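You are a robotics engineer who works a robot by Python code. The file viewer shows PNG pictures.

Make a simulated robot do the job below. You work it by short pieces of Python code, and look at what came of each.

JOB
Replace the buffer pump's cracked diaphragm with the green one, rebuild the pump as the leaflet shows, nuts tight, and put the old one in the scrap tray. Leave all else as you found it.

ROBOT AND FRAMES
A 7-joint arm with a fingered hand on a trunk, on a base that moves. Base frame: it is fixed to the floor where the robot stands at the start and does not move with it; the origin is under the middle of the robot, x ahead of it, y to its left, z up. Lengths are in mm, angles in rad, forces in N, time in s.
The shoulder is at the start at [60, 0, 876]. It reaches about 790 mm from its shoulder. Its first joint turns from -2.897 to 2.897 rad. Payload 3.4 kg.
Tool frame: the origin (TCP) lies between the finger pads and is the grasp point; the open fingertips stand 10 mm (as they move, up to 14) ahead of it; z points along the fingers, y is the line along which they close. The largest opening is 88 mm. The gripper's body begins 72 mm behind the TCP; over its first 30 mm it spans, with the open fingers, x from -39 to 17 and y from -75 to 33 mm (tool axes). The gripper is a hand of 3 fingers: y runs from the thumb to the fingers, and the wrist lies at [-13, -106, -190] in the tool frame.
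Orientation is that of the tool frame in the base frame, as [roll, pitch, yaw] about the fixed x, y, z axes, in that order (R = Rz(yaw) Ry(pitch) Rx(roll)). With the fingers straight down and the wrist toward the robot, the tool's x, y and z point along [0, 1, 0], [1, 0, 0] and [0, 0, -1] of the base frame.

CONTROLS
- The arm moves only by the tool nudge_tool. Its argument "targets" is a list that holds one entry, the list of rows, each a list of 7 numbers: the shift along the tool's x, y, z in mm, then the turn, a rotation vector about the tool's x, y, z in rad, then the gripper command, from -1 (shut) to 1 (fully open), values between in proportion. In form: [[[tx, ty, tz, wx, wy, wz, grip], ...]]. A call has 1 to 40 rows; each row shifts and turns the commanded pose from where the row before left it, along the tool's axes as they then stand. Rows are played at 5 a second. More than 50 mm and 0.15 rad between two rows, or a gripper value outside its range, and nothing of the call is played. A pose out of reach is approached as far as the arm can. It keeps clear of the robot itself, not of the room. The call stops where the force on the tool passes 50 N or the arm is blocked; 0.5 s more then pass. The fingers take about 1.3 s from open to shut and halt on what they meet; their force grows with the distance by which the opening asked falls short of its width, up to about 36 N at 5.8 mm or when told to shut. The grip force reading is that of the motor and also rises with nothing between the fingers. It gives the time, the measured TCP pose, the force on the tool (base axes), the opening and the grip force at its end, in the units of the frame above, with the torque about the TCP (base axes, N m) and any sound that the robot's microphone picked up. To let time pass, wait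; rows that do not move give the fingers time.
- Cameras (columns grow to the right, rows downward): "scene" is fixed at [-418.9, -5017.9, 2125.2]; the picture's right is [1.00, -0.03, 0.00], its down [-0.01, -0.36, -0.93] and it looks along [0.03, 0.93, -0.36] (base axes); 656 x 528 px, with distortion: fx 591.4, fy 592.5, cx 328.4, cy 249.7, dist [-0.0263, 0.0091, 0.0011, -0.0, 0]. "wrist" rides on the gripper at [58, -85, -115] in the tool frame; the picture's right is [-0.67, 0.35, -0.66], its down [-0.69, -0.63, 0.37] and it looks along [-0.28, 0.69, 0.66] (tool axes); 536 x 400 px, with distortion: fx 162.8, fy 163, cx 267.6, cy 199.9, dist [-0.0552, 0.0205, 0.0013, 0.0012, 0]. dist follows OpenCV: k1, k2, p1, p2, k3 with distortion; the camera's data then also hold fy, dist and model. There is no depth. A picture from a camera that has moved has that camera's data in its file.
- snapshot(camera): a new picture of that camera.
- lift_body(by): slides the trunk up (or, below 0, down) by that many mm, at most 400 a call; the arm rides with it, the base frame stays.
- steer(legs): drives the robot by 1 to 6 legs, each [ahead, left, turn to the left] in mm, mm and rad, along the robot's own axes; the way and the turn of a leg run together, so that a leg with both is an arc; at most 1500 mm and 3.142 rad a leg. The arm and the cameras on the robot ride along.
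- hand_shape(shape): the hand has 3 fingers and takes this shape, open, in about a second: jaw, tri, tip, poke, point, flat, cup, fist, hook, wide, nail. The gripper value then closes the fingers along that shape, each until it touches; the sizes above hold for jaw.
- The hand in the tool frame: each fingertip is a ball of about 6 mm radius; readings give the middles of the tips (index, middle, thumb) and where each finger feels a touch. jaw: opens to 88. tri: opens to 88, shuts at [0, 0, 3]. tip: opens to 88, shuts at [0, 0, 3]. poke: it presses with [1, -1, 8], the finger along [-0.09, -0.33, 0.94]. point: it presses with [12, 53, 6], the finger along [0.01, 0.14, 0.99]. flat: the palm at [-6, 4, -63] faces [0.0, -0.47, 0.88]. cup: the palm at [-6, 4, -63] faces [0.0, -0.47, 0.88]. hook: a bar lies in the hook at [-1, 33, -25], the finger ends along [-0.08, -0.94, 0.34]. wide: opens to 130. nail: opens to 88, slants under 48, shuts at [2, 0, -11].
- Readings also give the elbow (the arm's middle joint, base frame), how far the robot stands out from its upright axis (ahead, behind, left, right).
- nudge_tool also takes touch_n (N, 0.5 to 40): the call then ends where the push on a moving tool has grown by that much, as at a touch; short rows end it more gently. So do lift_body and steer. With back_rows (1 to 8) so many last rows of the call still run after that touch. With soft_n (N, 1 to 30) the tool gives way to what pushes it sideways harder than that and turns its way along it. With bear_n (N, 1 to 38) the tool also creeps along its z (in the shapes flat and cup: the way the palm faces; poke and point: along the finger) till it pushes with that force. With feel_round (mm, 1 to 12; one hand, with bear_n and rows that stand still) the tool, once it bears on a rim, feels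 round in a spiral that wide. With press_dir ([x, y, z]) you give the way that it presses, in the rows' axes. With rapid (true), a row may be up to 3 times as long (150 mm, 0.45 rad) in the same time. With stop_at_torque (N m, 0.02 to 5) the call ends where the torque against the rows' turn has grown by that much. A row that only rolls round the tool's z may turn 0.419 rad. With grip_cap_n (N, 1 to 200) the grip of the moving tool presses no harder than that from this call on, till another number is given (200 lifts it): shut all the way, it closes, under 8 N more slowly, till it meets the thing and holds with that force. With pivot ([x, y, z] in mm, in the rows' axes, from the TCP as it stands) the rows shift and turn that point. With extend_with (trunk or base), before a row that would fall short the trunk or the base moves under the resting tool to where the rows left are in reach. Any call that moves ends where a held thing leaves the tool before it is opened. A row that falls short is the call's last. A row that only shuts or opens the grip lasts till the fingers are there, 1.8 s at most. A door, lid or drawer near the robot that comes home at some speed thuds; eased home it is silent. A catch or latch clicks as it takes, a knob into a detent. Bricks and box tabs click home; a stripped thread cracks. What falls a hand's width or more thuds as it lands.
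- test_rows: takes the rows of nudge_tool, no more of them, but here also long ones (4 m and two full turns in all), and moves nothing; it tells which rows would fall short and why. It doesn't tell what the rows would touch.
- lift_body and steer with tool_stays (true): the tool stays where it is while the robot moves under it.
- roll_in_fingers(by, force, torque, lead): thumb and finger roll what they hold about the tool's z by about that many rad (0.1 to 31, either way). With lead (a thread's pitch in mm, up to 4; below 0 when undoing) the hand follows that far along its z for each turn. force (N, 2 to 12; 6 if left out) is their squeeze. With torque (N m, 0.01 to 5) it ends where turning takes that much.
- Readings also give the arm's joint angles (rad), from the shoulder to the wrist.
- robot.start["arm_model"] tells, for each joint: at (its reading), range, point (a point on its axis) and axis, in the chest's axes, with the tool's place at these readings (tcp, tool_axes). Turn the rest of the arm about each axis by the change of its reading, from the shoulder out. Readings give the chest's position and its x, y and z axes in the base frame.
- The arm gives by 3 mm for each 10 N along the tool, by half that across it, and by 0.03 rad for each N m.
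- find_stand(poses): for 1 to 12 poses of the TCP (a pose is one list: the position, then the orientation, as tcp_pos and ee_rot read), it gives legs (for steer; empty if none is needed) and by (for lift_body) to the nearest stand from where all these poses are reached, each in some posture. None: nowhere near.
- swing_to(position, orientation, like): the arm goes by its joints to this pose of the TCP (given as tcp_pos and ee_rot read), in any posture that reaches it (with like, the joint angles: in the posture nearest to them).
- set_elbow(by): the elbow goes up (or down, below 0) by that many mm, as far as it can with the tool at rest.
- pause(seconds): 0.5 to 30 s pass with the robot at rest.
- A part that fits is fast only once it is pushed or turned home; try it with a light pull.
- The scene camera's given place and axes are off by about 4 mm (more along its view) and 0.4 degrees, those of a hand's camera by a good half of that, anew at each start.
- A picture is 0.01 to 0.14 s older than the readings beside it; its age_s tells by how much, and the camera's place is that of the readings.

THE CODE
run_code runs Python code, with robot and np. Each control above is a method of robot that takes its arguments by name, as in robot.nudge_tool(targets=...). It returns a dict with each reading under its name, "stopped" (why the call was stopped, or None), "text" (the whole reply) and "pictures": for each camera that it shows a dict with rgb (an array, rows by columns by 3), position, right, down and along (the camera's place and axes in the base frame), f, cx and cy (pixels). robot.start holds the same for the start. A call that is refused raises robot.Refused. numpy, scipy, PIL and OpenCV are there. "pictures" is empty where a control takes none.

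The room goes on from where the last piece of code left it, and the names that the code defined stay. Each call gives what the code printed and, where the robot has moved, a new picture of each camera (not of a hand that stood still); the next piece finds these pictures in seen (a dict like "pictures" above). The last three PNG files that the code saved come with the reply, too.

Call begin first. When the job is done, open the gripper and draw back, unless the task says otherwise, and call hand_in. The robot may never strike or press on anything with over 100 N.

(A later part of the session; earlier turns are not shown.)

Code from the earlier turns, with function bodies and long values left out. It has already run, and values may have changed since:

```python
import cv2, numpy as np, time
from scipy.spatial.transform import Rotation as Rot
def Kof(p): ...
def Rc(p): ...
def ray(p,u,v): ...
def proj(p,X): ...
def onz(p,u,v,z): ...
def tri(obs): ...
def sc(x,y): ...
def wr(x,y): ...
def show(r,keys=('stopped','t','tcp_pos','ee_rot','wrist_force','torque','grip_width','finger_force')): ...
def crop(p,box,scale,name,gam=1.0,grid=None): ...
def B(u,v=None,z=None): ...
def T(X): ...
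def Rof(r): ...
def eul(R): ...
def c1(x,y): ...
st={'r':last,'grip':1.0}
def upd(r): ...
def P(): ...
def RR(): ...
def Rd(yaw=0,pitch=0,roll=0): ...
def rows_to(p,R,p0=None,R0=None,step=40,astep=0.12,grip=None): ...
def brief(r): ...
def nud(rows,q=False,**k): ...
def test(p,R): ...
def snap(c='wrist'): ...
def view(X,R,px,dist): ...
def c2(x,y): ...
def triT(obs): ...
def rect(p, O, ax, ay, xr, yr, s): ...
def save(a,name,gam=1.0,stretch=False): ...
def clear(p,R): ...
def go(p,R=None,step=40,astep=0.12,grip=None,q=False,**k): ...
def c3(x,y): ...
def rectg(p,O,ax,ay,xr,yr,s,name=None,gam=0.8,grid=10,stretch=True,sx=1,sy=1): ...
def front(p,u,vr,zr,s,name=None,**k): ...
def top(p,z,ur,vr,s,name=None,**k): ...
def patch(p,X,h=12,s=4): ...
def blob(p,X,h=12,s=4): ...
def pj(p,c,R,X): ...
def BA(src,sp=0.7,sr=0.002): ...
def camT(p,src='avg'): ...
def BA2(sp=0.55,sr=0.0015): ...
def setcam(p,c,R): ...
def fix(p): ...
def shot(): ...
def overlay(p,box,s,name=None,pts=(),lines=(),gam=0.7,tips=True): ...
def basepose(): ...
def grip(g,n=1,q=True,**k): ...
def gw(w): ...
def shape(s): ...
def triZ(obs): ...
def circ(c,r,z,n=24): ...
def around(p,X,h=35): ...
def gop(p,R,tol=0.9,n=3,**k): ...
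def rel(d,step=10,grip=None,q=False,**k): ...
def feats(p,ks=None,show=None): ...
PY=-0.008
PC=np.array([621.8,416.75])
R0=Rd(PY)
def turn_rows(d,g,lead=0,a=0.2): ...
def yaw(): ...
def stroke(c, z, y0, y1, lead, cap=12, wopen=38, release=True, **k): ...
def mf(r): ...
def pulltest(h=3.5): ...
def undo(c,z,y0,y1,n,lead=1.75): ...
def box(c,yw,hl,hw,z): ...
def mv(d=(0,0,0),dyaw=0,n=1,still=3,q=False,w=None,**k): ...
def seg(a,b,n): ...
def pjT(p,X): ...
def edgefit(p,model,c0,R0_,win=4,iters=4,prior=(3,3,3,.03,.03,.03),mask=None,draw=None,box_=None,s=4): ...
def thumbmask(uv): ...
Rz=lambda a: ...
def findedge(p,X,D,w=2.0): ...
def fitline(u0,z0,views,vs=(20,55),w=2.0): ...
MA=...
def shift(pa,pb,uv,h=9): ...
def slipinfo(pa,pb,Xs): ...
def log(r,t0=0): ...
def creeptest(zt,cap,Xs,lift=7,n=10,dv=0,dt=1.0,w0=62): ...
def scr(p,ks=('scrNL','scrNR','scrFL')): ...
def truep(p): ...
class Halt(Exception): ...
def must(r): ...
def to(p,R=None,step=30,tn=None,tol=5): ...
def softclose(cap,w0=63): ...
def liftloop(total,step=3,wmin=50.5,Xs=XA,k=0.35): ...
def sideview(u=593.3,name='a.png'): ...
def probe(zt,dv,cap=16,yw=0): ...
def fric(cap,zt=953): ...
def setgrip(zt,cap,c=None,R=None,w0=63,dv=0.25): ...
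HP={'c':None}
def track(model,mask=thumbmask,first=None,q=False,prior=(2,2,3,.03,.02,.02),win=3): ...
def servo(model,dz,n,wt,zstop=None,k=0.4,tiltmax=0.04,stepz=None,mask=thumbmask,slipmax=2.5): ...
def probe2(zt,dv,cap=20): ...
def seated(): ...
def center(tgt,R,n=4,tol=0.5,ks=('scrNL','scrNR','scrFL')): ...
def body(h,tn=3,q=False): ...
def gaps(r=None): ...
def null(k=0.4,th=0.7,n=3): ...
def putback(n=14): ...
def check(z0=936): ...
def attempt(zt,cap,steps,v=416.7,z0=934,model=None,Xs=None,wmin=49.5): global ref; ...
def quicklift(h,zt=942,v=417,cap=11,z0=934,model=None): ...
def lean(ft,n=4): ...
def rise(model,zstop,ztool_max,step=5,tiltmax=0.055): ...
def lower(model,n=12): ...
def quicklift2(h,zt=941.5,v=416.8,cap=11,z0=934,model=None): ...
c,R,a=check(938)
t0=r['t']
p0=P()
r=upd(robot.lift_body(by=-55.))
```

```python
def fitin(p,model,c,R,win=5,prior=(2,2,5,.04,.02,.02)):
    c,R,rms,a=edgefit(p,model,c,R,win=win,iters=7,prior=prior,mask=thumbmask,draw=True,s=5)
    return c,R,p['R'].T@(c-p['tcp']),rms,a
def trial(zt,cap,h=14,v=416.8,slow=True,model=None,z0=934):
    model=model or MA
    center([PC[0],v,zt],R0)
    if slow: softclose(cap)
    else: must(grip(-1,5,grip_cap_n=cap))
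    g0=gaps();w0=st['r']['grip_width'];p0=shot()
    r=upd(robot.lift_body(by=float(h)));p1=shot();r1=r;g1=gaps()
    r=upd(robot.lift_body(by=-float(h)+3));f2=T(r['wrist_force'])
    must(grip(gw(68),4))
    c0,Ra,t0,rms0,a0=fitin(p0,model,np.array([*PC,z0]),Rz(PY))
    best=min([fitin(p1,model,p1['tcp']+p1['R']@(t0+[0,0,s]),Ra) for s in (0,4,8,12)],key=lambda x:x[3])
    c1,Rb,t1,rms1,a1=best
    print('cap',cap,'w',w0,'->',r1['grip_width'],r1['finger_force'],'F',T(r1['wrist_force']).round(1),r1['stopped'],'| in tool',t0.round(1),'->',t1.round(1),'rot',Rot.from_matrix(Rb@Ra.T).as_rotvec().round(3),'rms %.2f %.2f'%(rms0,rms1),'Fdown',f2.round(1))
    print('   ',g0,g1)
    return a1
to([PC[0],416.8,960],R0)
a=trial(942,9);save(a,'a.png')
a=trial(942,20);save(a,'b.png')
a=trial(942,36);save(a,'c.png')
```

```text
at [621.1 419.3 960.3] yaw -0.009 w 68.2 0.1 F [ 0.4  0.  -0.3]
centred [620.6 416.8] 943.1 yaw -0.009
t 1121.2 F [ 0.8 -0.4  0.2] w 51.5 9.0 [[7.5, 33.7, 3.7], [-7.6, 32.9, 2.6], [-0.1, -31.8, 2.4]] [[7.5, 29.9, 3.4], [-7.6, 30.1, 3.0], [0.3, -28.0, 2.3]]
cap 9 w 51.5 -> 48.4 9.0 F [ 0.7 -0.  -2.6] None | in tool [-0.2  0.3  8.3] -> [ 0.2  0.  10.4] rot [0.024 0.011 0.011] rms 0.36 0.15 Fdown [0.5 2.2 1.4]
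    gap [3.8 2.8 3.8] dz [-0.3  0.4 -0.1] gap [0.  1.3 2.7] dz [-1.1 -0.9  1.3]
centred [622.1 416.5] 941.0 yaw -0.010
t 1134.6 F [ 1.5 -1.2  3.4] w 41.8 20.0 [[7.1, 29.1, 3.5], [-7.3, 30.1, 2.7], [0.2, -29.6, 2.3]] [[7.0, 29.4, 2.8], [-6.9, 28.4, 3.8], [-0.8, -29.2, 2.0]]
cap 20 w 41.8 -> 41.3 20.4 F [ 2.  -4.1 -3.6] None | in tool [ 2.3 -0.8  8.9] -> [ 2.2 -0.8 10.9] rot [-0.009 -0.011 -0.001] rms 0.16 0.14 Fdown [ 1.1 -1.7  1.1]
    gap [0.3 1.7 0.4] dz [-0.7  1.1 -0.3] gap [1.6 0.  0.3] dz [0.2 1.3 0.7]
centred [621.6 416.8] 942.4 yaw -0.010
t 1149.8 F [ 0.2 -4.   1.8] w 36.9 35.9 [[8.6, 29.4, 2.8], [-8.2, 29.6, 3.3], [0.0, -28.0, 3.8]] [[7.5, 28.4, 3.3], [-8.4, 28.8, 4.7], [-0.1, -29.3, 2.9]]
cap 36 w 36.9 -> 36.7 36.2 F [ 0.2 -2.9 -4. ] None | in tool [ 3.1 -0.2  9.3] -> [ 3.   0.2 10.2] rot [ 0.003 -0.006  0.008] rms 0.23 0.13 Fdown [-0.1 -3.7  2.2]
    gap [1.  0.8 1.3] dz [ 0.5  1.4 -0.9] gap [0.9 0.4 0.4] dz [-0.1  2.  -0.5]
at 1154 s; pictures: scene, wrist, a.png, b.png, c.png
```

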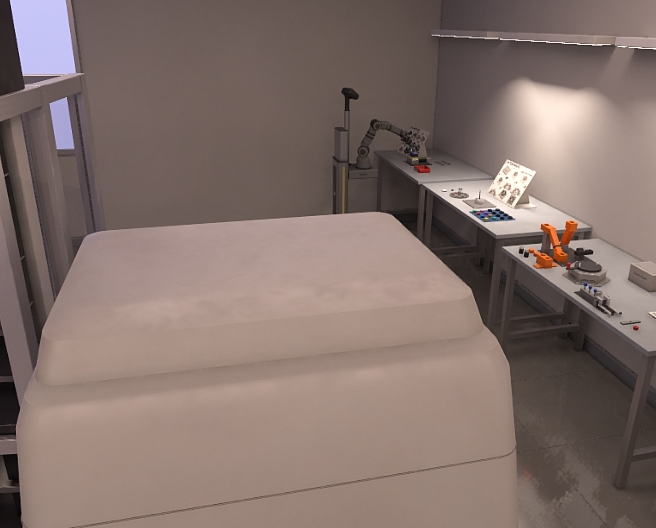

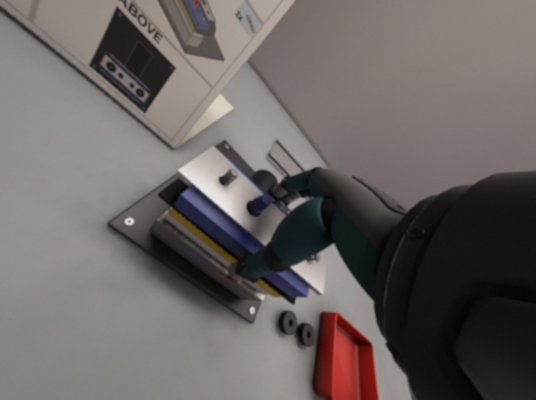

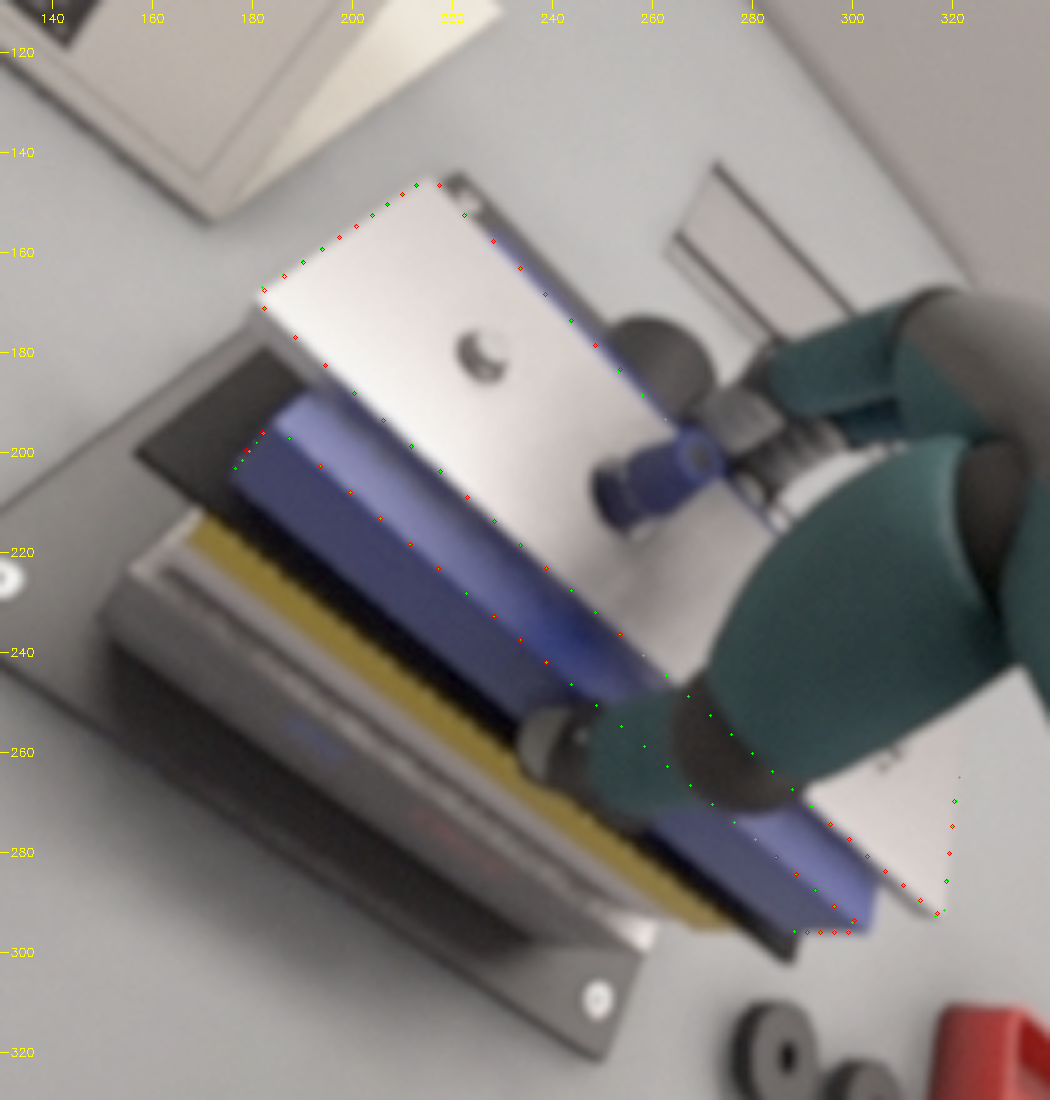

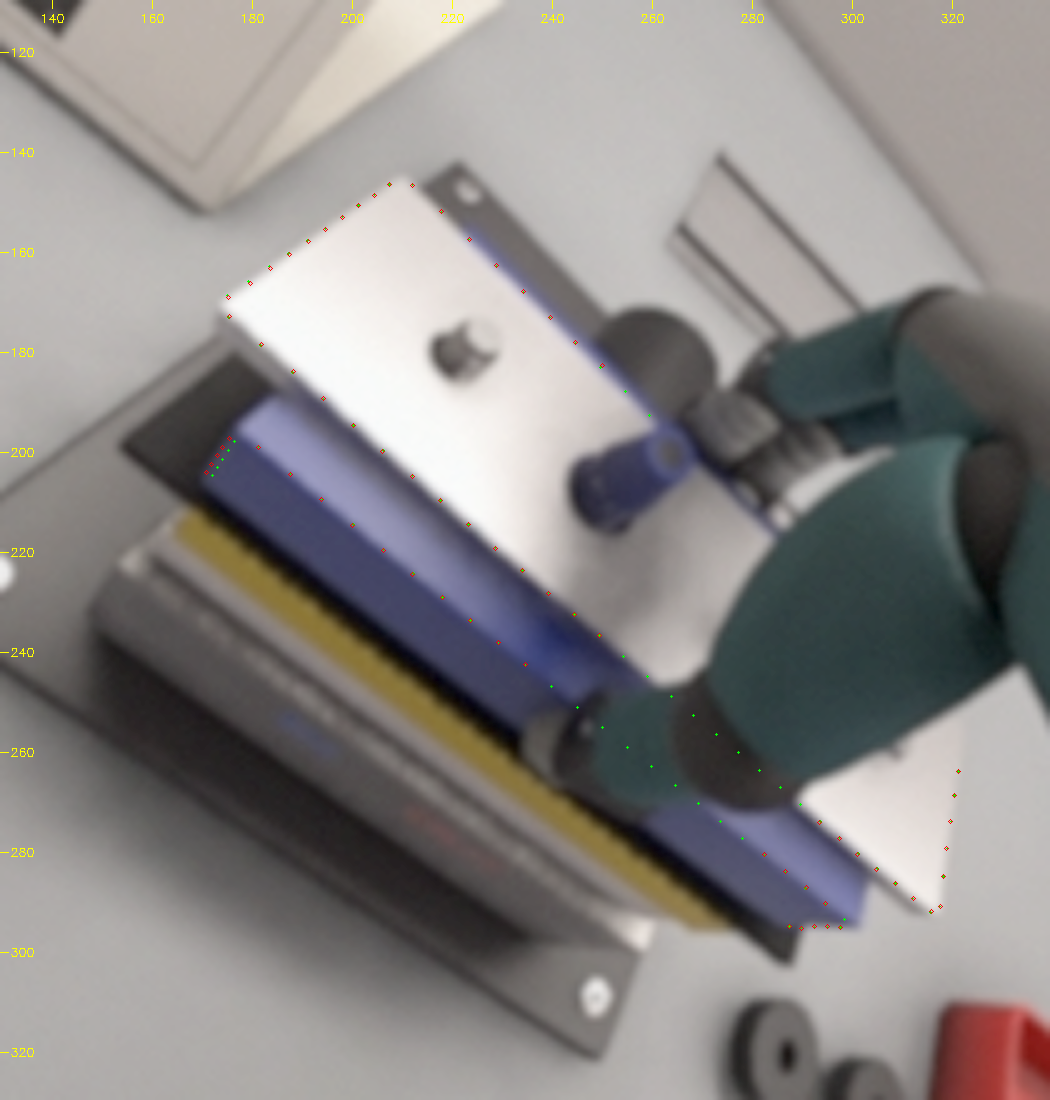

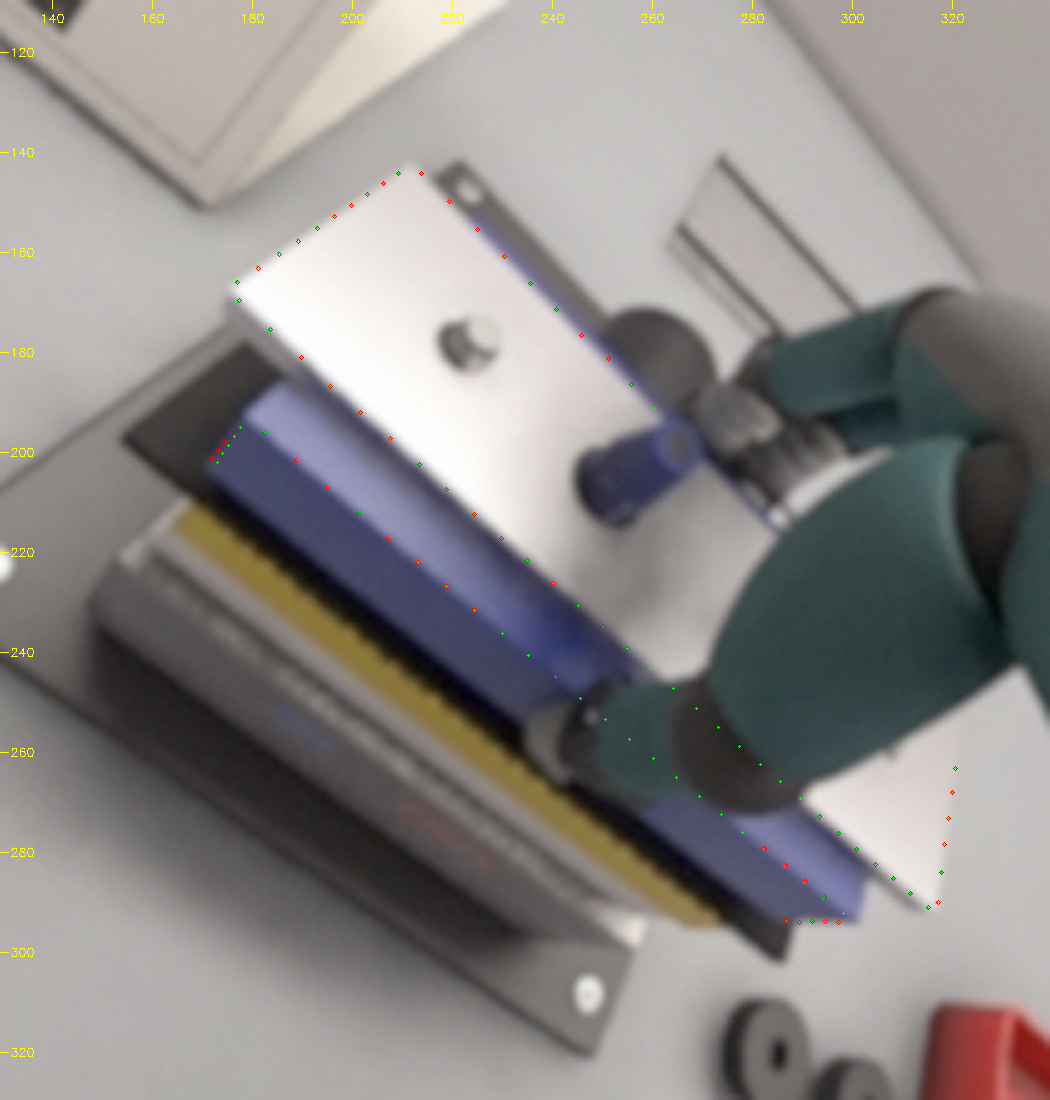

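```python
center([PC[0],419.0,942],R0)
softclose(30)
null(k=0.35,th=0.8,n=5)
print(gaps(),st['r']['trunk travel left (down, up)'])
c,R=track(MA,first=(np.array([*PC,934]),Rz(PY)))
save(HP['a'],'a.png')
```

```text
centred [622.2 419.5] 942.0 yaw -0.011
t 1166.6 F [-1.1 -0.4  0.1] w 43.6 30.1 [[7.6, 30.7, 2.8], [-7.2, 31.4, 3.0], [0.2, -30.5, 2.6]] [[6.1, 28.7, 3.6], [-6.7, 29.2, 3.3], [0.5, -29.1, 2.9]]
P [620.7 418.7 942.2] yaw -0.011 z [-0.001 -0.001] F [ 0.1  0.3 -0.1] M [ 0.01 -0.02  0.01] w 43.6 30.1 {} 
gap [1.6 2.9 1. ] dz [ 0.2 -0.1  0.9] [-472.0, 118.0]
   plate [ -1.8  -1.5 938. ] [-0.055  0.016 -0.016] | in tool [-3.4 -0.9  3.7] [-0.053  0.015 -0.006] rms 0.10
at 1168 s; pictures: scene, wrist, a.png
```

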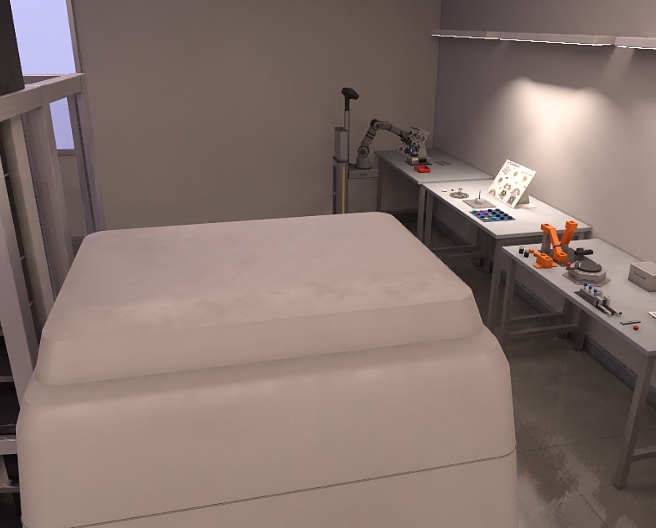

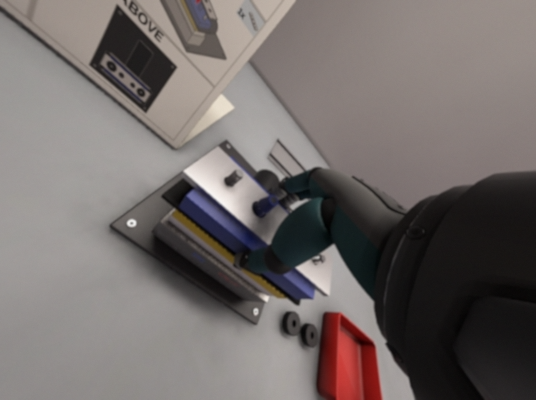

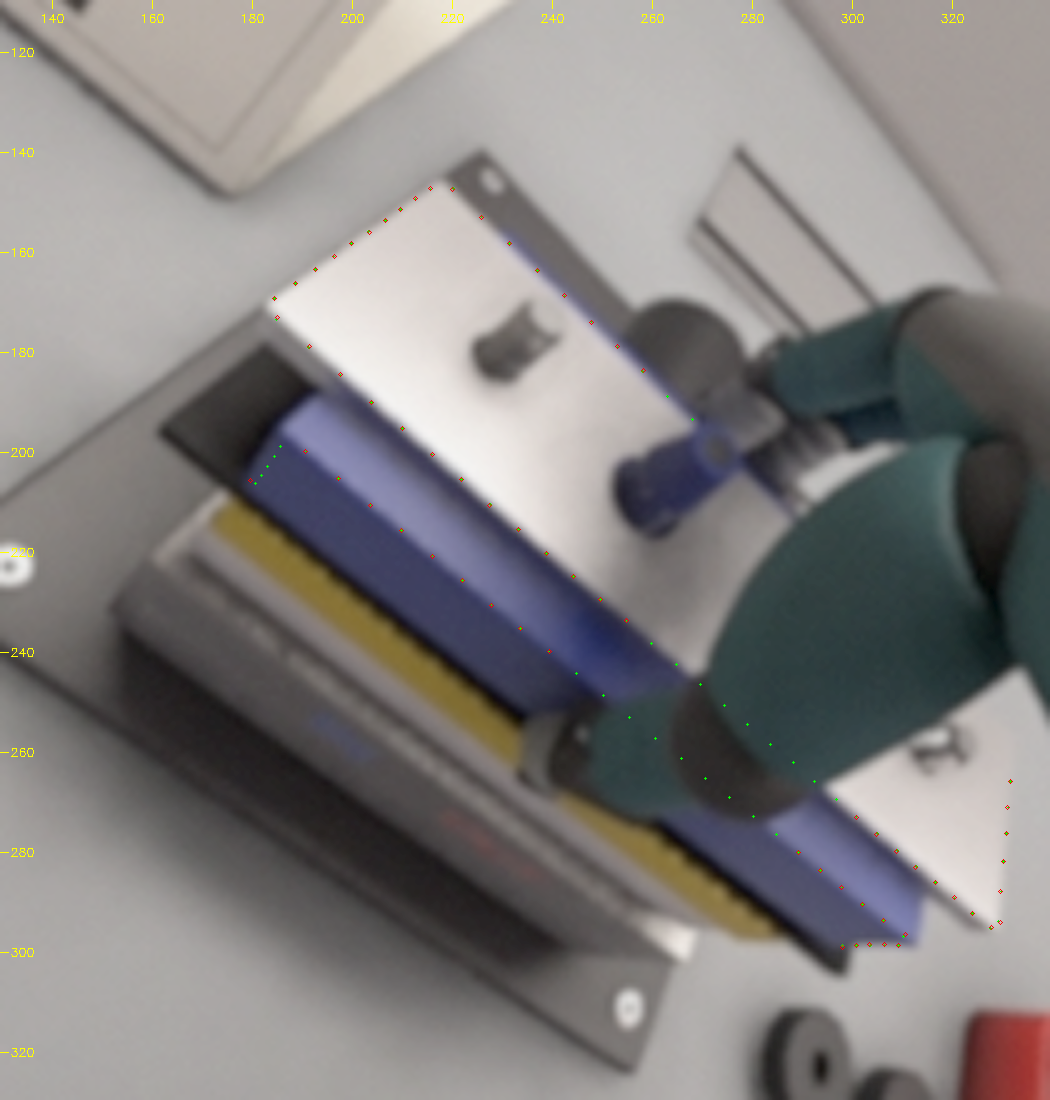

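```python
mv([0,0,5],w=[0.04,0,0],n=2,still=1)
print(gaps())
c,R=track(MA,win=5,prior=(2,2,5,.04,.02,.02))
save(HP['a'],'a.png')
```

```text
P [622.7 418.9 946.9] yaw -0.006 z [0.001 0.037] F [ 0.1  0.4 -2.1] M [0.   0.01 0.04] w 37.9 30.2 {} 
gap [1.3 1.9 0.2] dz [ 0.2  0.9 -0.3]
   plate [ -0.6  -1.3 940.7] [-0.041  0.029 -0.012] | in tool [-3.5 -1.   5.4] [-0.078  0.028 -0.007] rms 0.07
at 1168 s; pictures: scene, wrist, a.png
```

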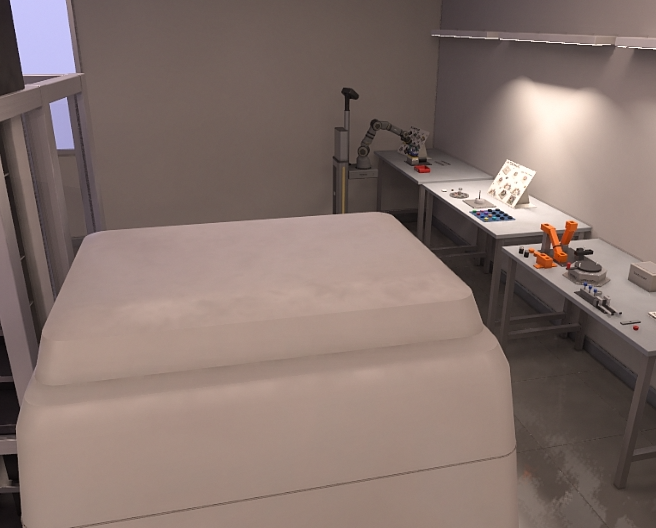

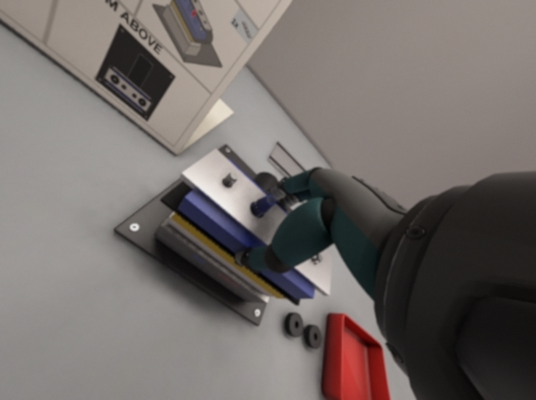

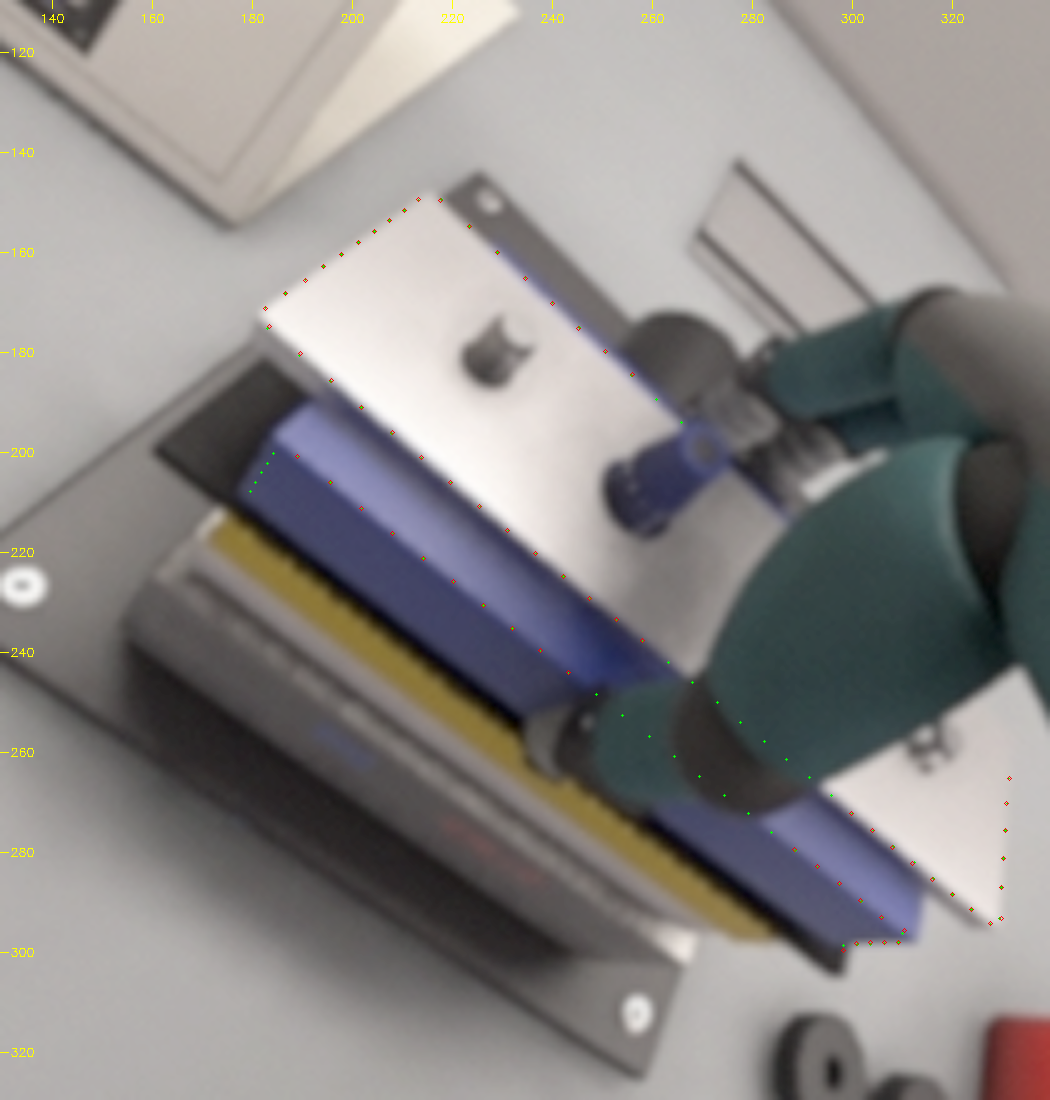

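```python
def up(h,model,**k):
    r=upd(robot.lift_body(by=float(h),**k))
    print(('STOP ' if r['stopped'] else '')+'P',P().round(1),'F',T(r['wrist_force']).round(1),'M',T(r['torque']).round(2),'w',r['grip_width'],r['finger_force'],gaps(),r['stopped'] or '',{k:r[k] for k in r if 'sound' in k or 'hear' in k})
    if model is not None: return track(model,win=5,prior=(2,2,5,.04,.02,.02))
up(12,MA)
save(HP['a'],'a.png')
```

```text
P [622.4 419.7 959.2] F [ 0.4  0.5 -3.4] M [ 0.01 -0.01 -0.07] w 36.6 30.5 gap [0.6 0.  0.9] dz [-0.3 -0.6 -0.3]  {}
   plate [ -0.2   0.4 951.9] [ 0.006  0.025 -0.011] | in tool [-2.4 -0.6  6.8] [-0.032  0.024 -0.004] rms 0.09
at 1170 s; pictures: scene, wrist, a.png
```

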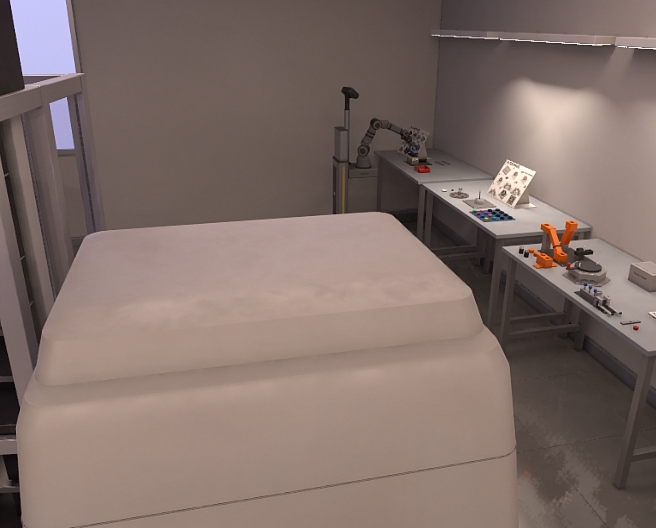

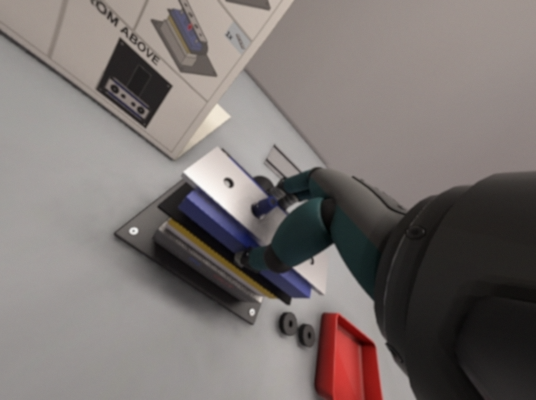

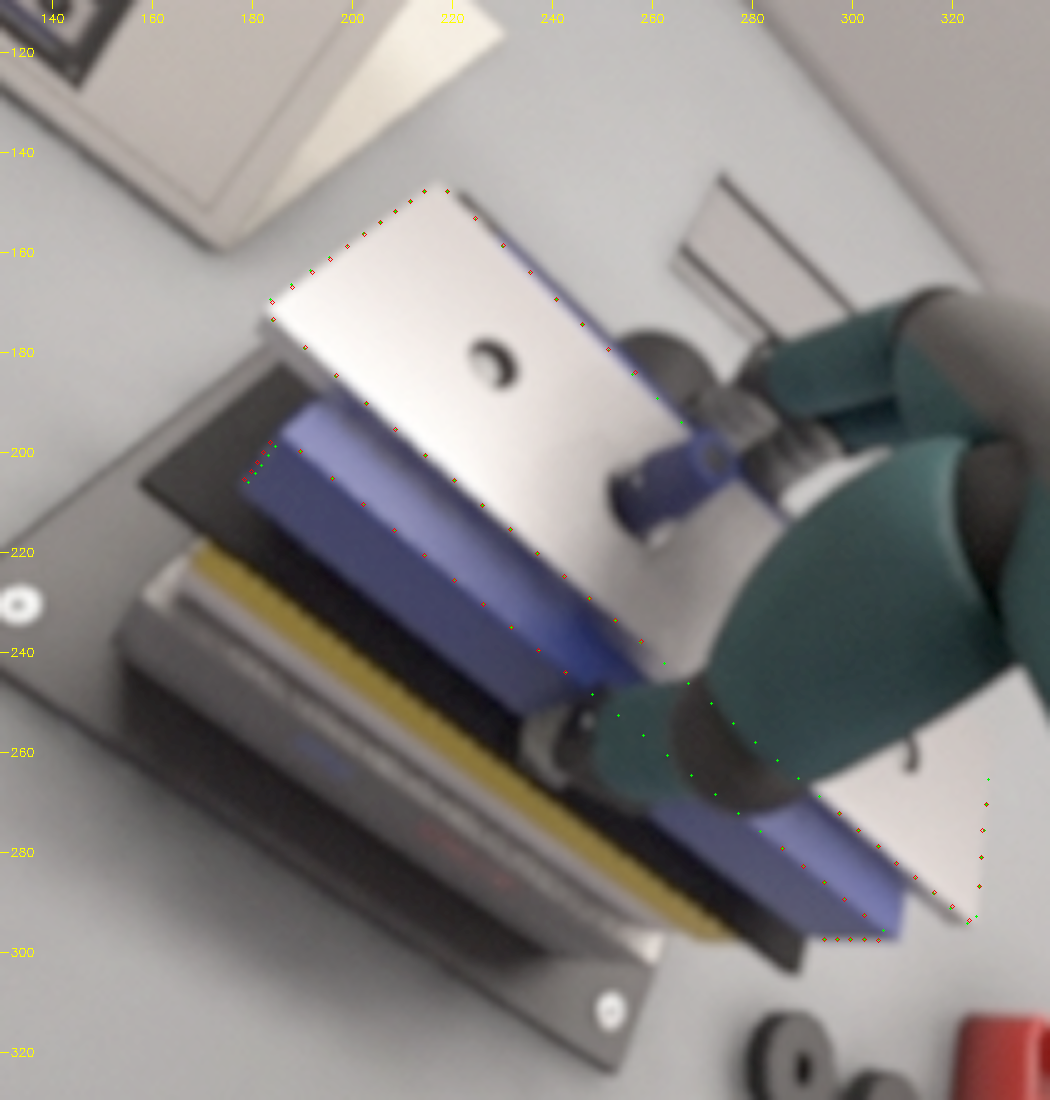

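```python
up(42,MA)
save(HP['a'],'a.png')
```

```text
P [ 621.7  419.2 1000.5] F [ 0.1 -0.1 -3.1] M [-0.   -0.02 -0.04] w 36.4 30.5 gap [0.8 1.9 0.1] dz [-0.5 -0.5  0.1]  {}
   plate [ -1.   -1.  991.4] [ 0.063  0.041 -0.027] | in tool [-3.4 -0.9  8.4] [ 0.026  0.04  -0.021] rms 0.25
at 1171 s; pictures: scene, wrist, a.png
```

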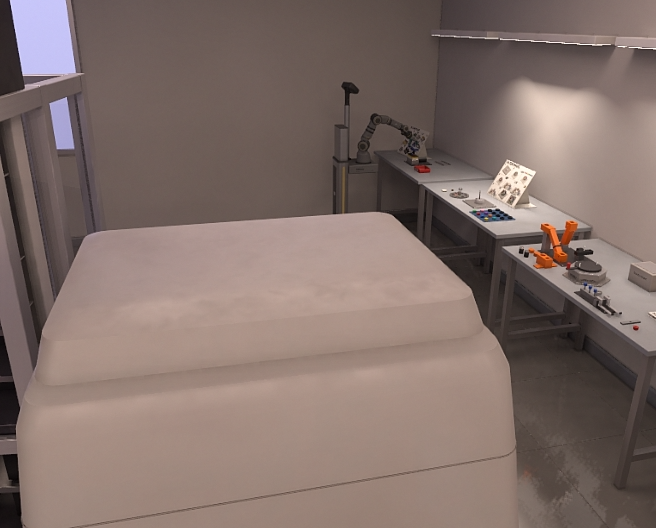

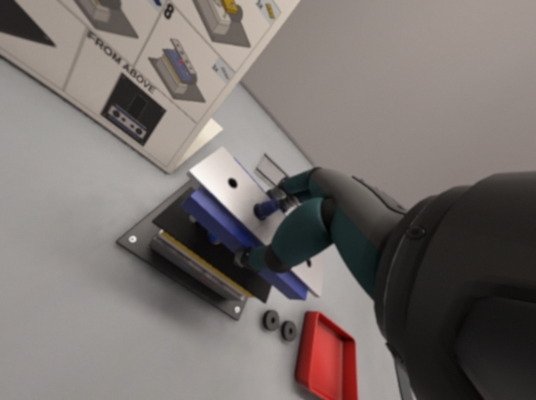

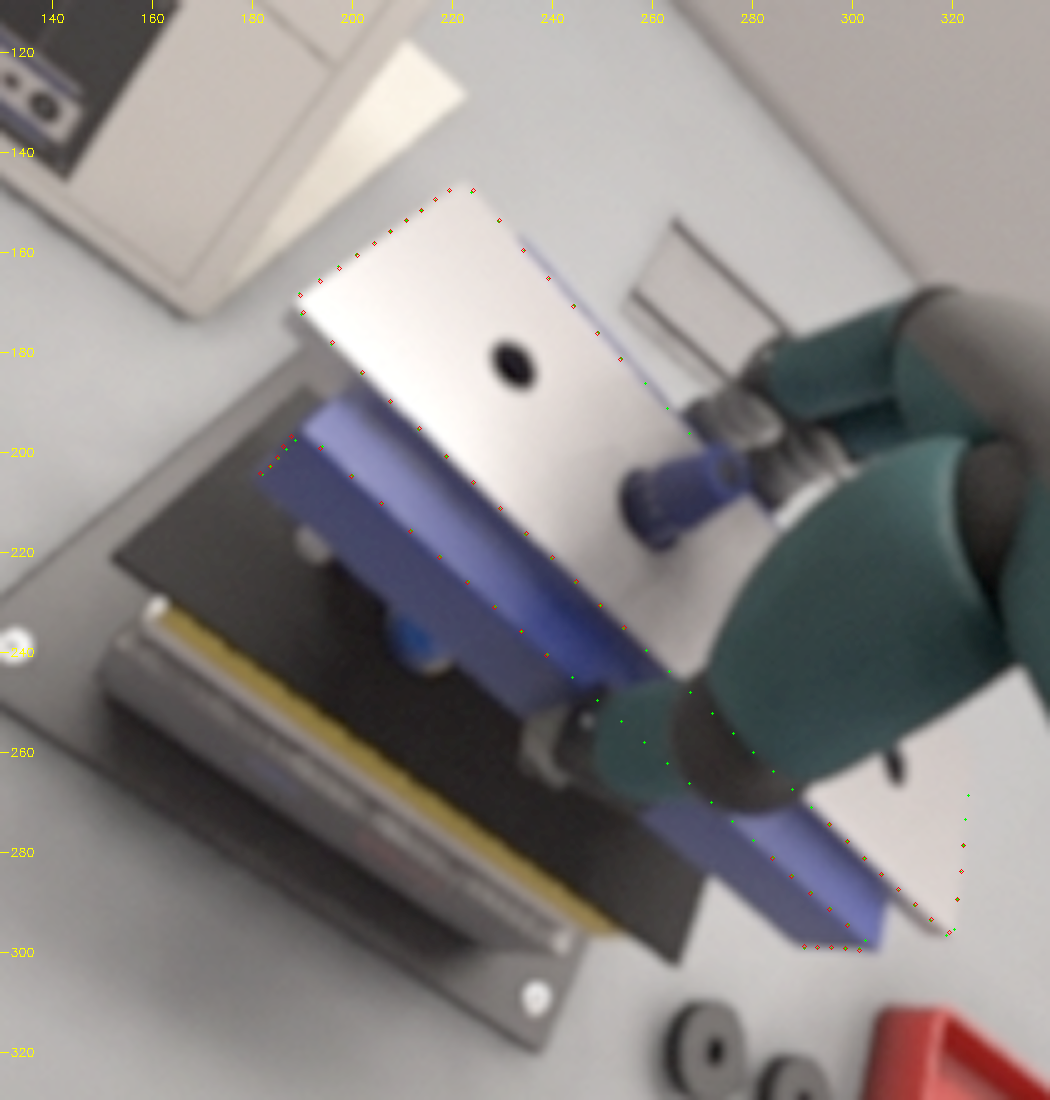

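```python
def carry(d,w=(0,0,0),vmax=25,still=0,**k):
    d=np.array(d,float);w=np.array(w,float)
    n=max(2,int(np.ceil(max(np.linalg.norm(d)/vmax,np.linalg.norm(w)/0.08)*1.5)))
    s=(1-np.cos(np.linspace(0,np.pi,n+1)))/2;R=RR();rows=[]
    for a in np.diff(s):
        rows.append([*map(float,R.T@(d*a)),*map(float,R.T@(w*a)),st['grip']]);R=Rot.from_rotvec(w*a).as_matrix()@R
    r=nud(rows+[[0,0,0,0,0,0,st['grip']]]*still,q=True,**k)
    print(('STOP ' if r['stopped'] else '')+'P',P().round(1),'yaw %.3f'%yaw(),'F',T(r['wrist_force']).round(1),'w',r['grip_width'],r['stopped'] or '',{k:r[k] for k in r if 'sound' in k or 'hear' in k})
    return r
must(carry([505-P()[0],600-P()[1],0],w=[-0.06,0,0],vmax=30))
up(-115,MA)
save(HP['a'],'a.png')
```

```text
P [ 506.1  600.2 1001.6] yaw -0.009 F [ 0.2  0.5 -3.9] w 36.4  {}
P [505.8 599.6 887.1] F [-0.3 -0.3 -2.6] M [0.02 0.01 0.03] w 35.2 29.6 gap [0.1 1.  0.6] dz [ 0.4 -0.1 -0.9]  {}
   plate [-116.9  179.3  877.9] [-0.007  0.04  -0.004] | in tool [-3.4 -0.5  8.9] [0.015 0.035 0.006] rms 0.22
at 1176 s; pictures: scene, wrist, a.png
```

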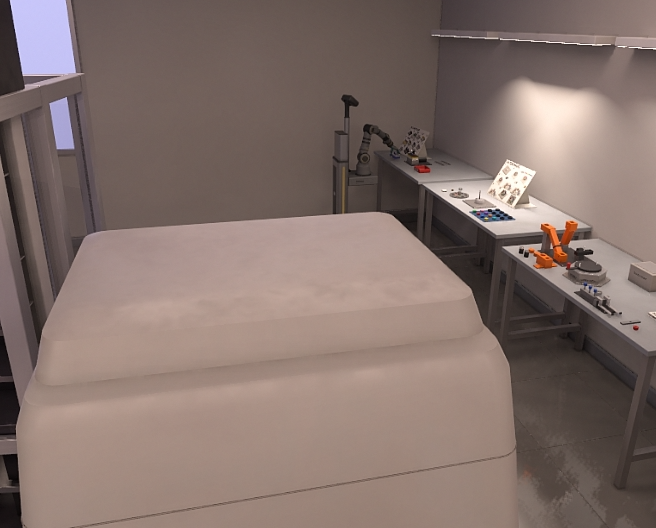

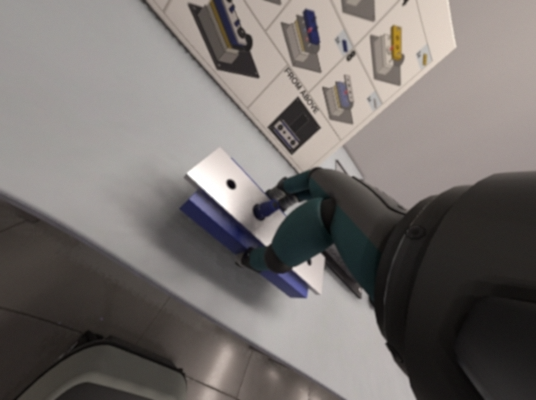

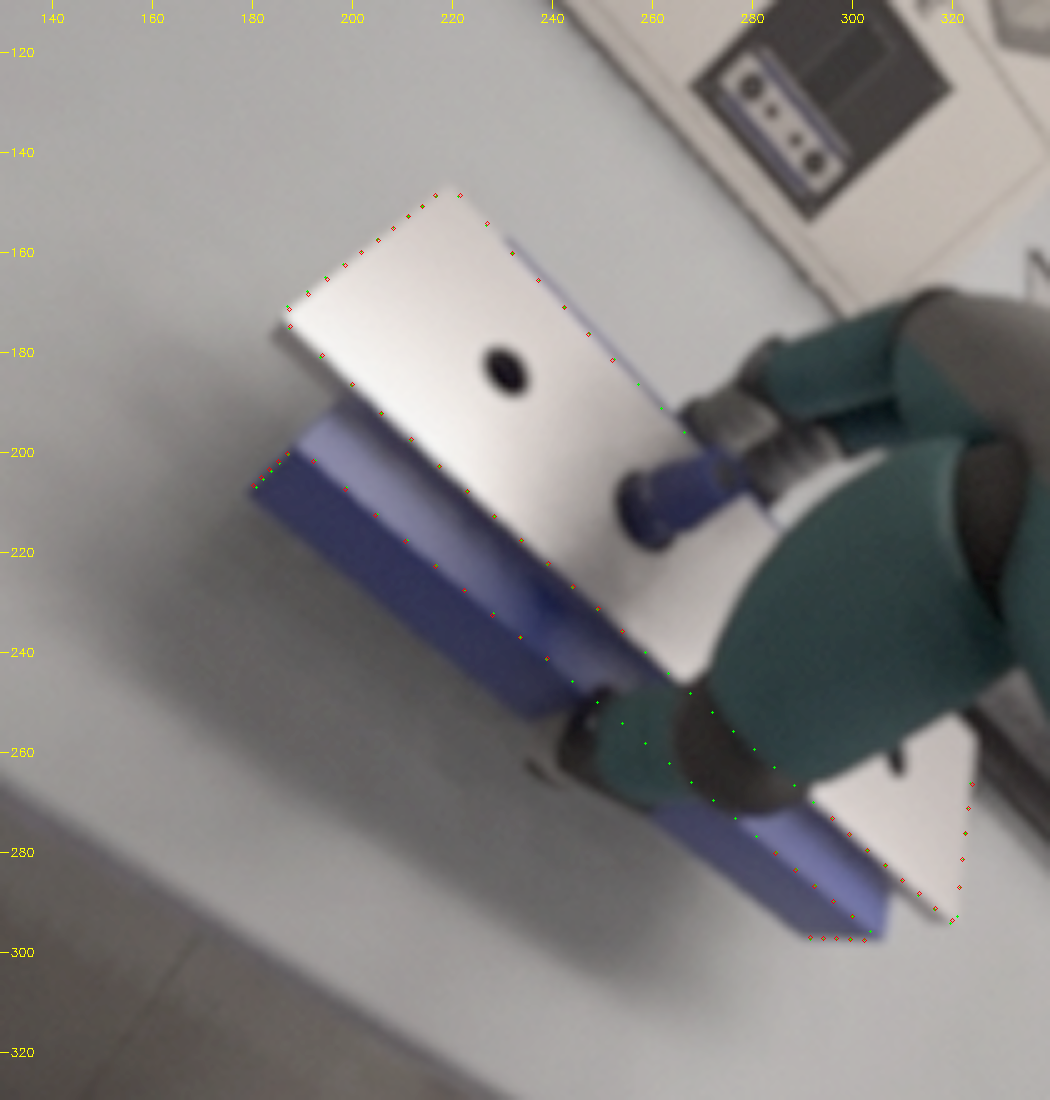

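```python
up(-20,None)
up(-12,MA,touch_n=3.5)
r=upd(robot.pause(seconds=0.5));print(mf(r),P())
save(HP['a'],'a.png')
```

```text
P [506.1 600.3 866.6] F [ 1.   0.3 -3.4] M [-0.02  0.    0.02] w 35.2 29.9 gap [0.4 0.2 0. ] dz [ 0.4 -0.1 -1.2]  {}
STOP P [505.6 599.8 860.5] F [ 0.2 -0.1 -1.4] M [-0.02 -0.05  0.  ] w 35.1 29.8 gap [1.3 0.5 1.2] dz [ 0.9  0.3 -0.4] the force on the tool changed by as much as was asked; the commanded pose is now the measured one {}
   plate [-117.5  180.6  851.3] [0.    0.045 0.006] | in tool [-3.  -1.2  8.8] [0.023 0.041 0.016] rms 0.22
[ 0.478  0.133 -1.98 ] [506.02 600.61 859.7 ]
at 1178 s; pictures: scene, wrist, a.png
```

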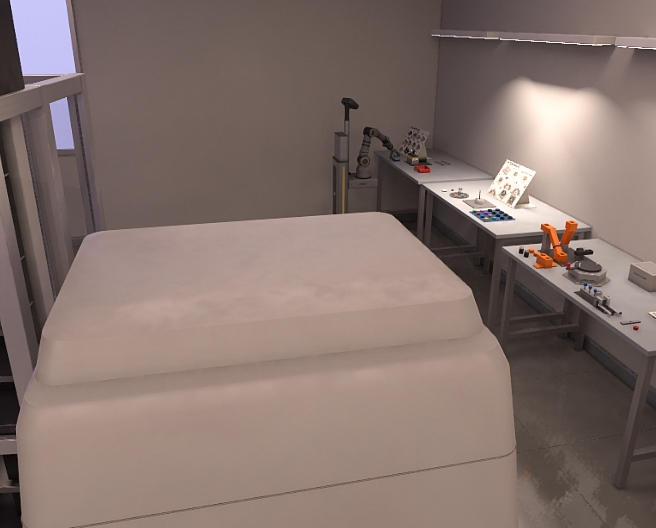

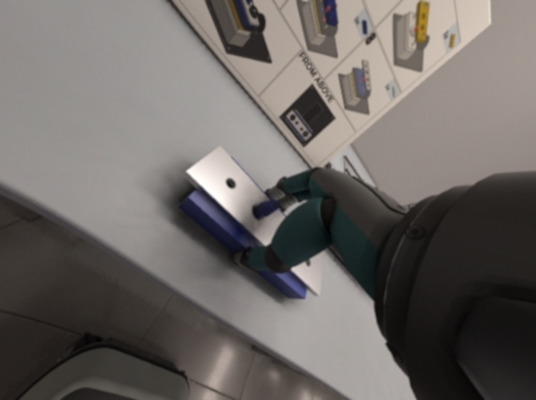

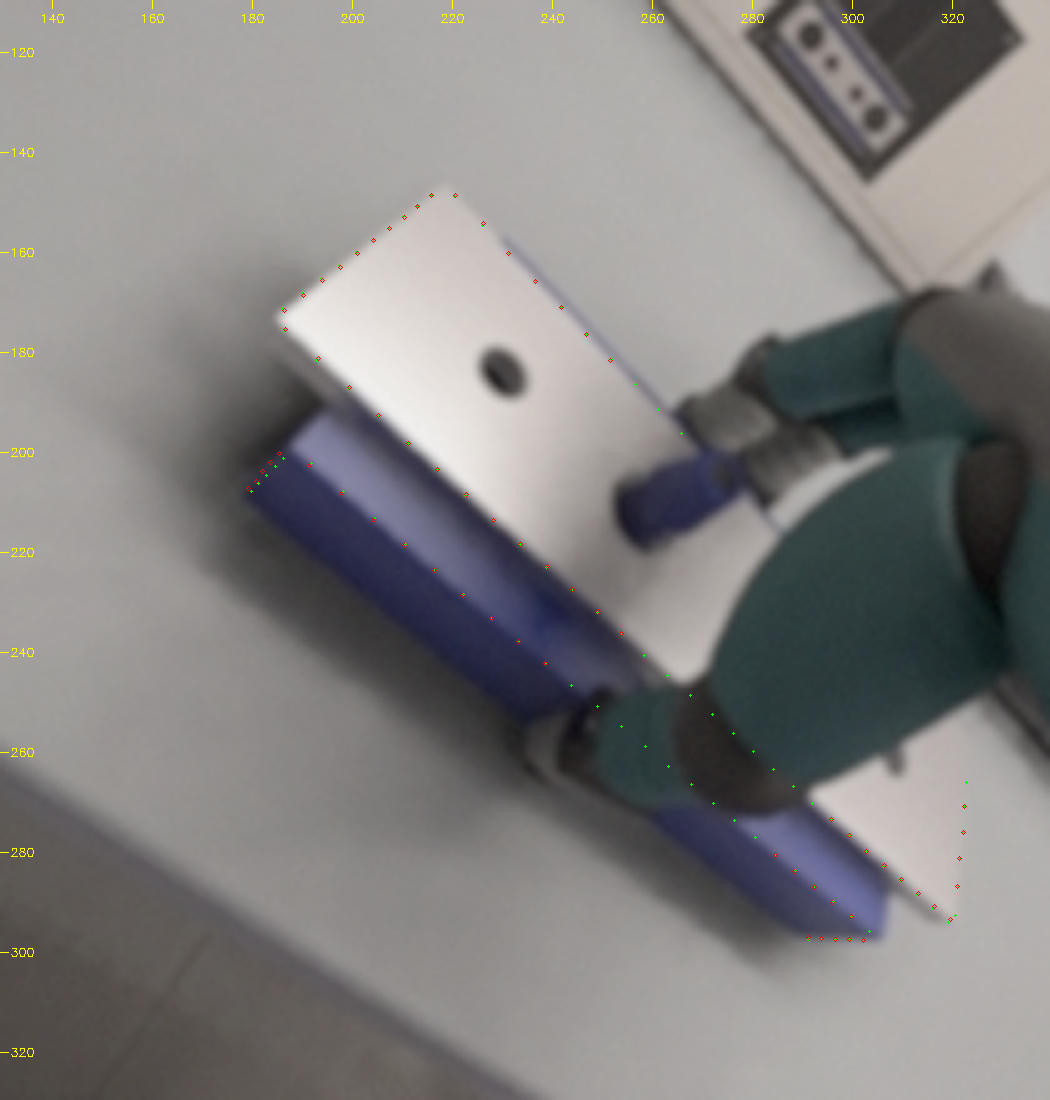

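```python
def release(w=66,lift=1.5):
    must(grip(-1,2,grip_cap_n=15));must(grip(-1,2,grip_cap_n=6));print(st['r']['grip_width'],mf(st['r']).round(1))
    R=RR();g=gw(w)
    r=nud([[*map(float,R.T@np.array([0,0,lift/2])),0,0,0,g]]*2+[[0,0,0,0,0,0,g]]*2,q=True);must(r);print('open',r['grip_width'],mf(r).round(1),P().round(1))
release()
c,R=track(MA);HEADP=(c.copy(),R.copy());print(HEADP)
up(130,None)
to([560,420,1030],Rd(-0.3))
p=shot();top(p,934,(560,690),(320,515),5,'a.png')
```

```text
44.3 [-0.  -0.2 -1.8]
open 68.8 [-0.1 -0.2  0. ] [506.  598.6 860.9]
   plate [-115.3  178.6  848.9] [-0.018  0.057  0.022] | in tool [-4.4  1.  12.5] [0.006 0.051 0.032] rms 0.71
(array([506.517, 595.371, 848.859]), array([[ 0.998, -0.023,  0.057],
       [ 0.022,  1.   ,  0.019],
       [-0.057, -0.018,  0.998]]))
P [505.2 600.2 991.1] F [ 0.8 -1.2 -0.3] M [-0.02 -0.01 -0.02] w 68.8 0.1 gap [nan nan nan] dz [nan nan nan]  {}
at [ 562.4  421.1 1029.7] yaw -0.299 w 68.8 0.0 F [-0.4 -1.3  0.3]
at 1187 s; pictures: scene, wrist, a.png
```

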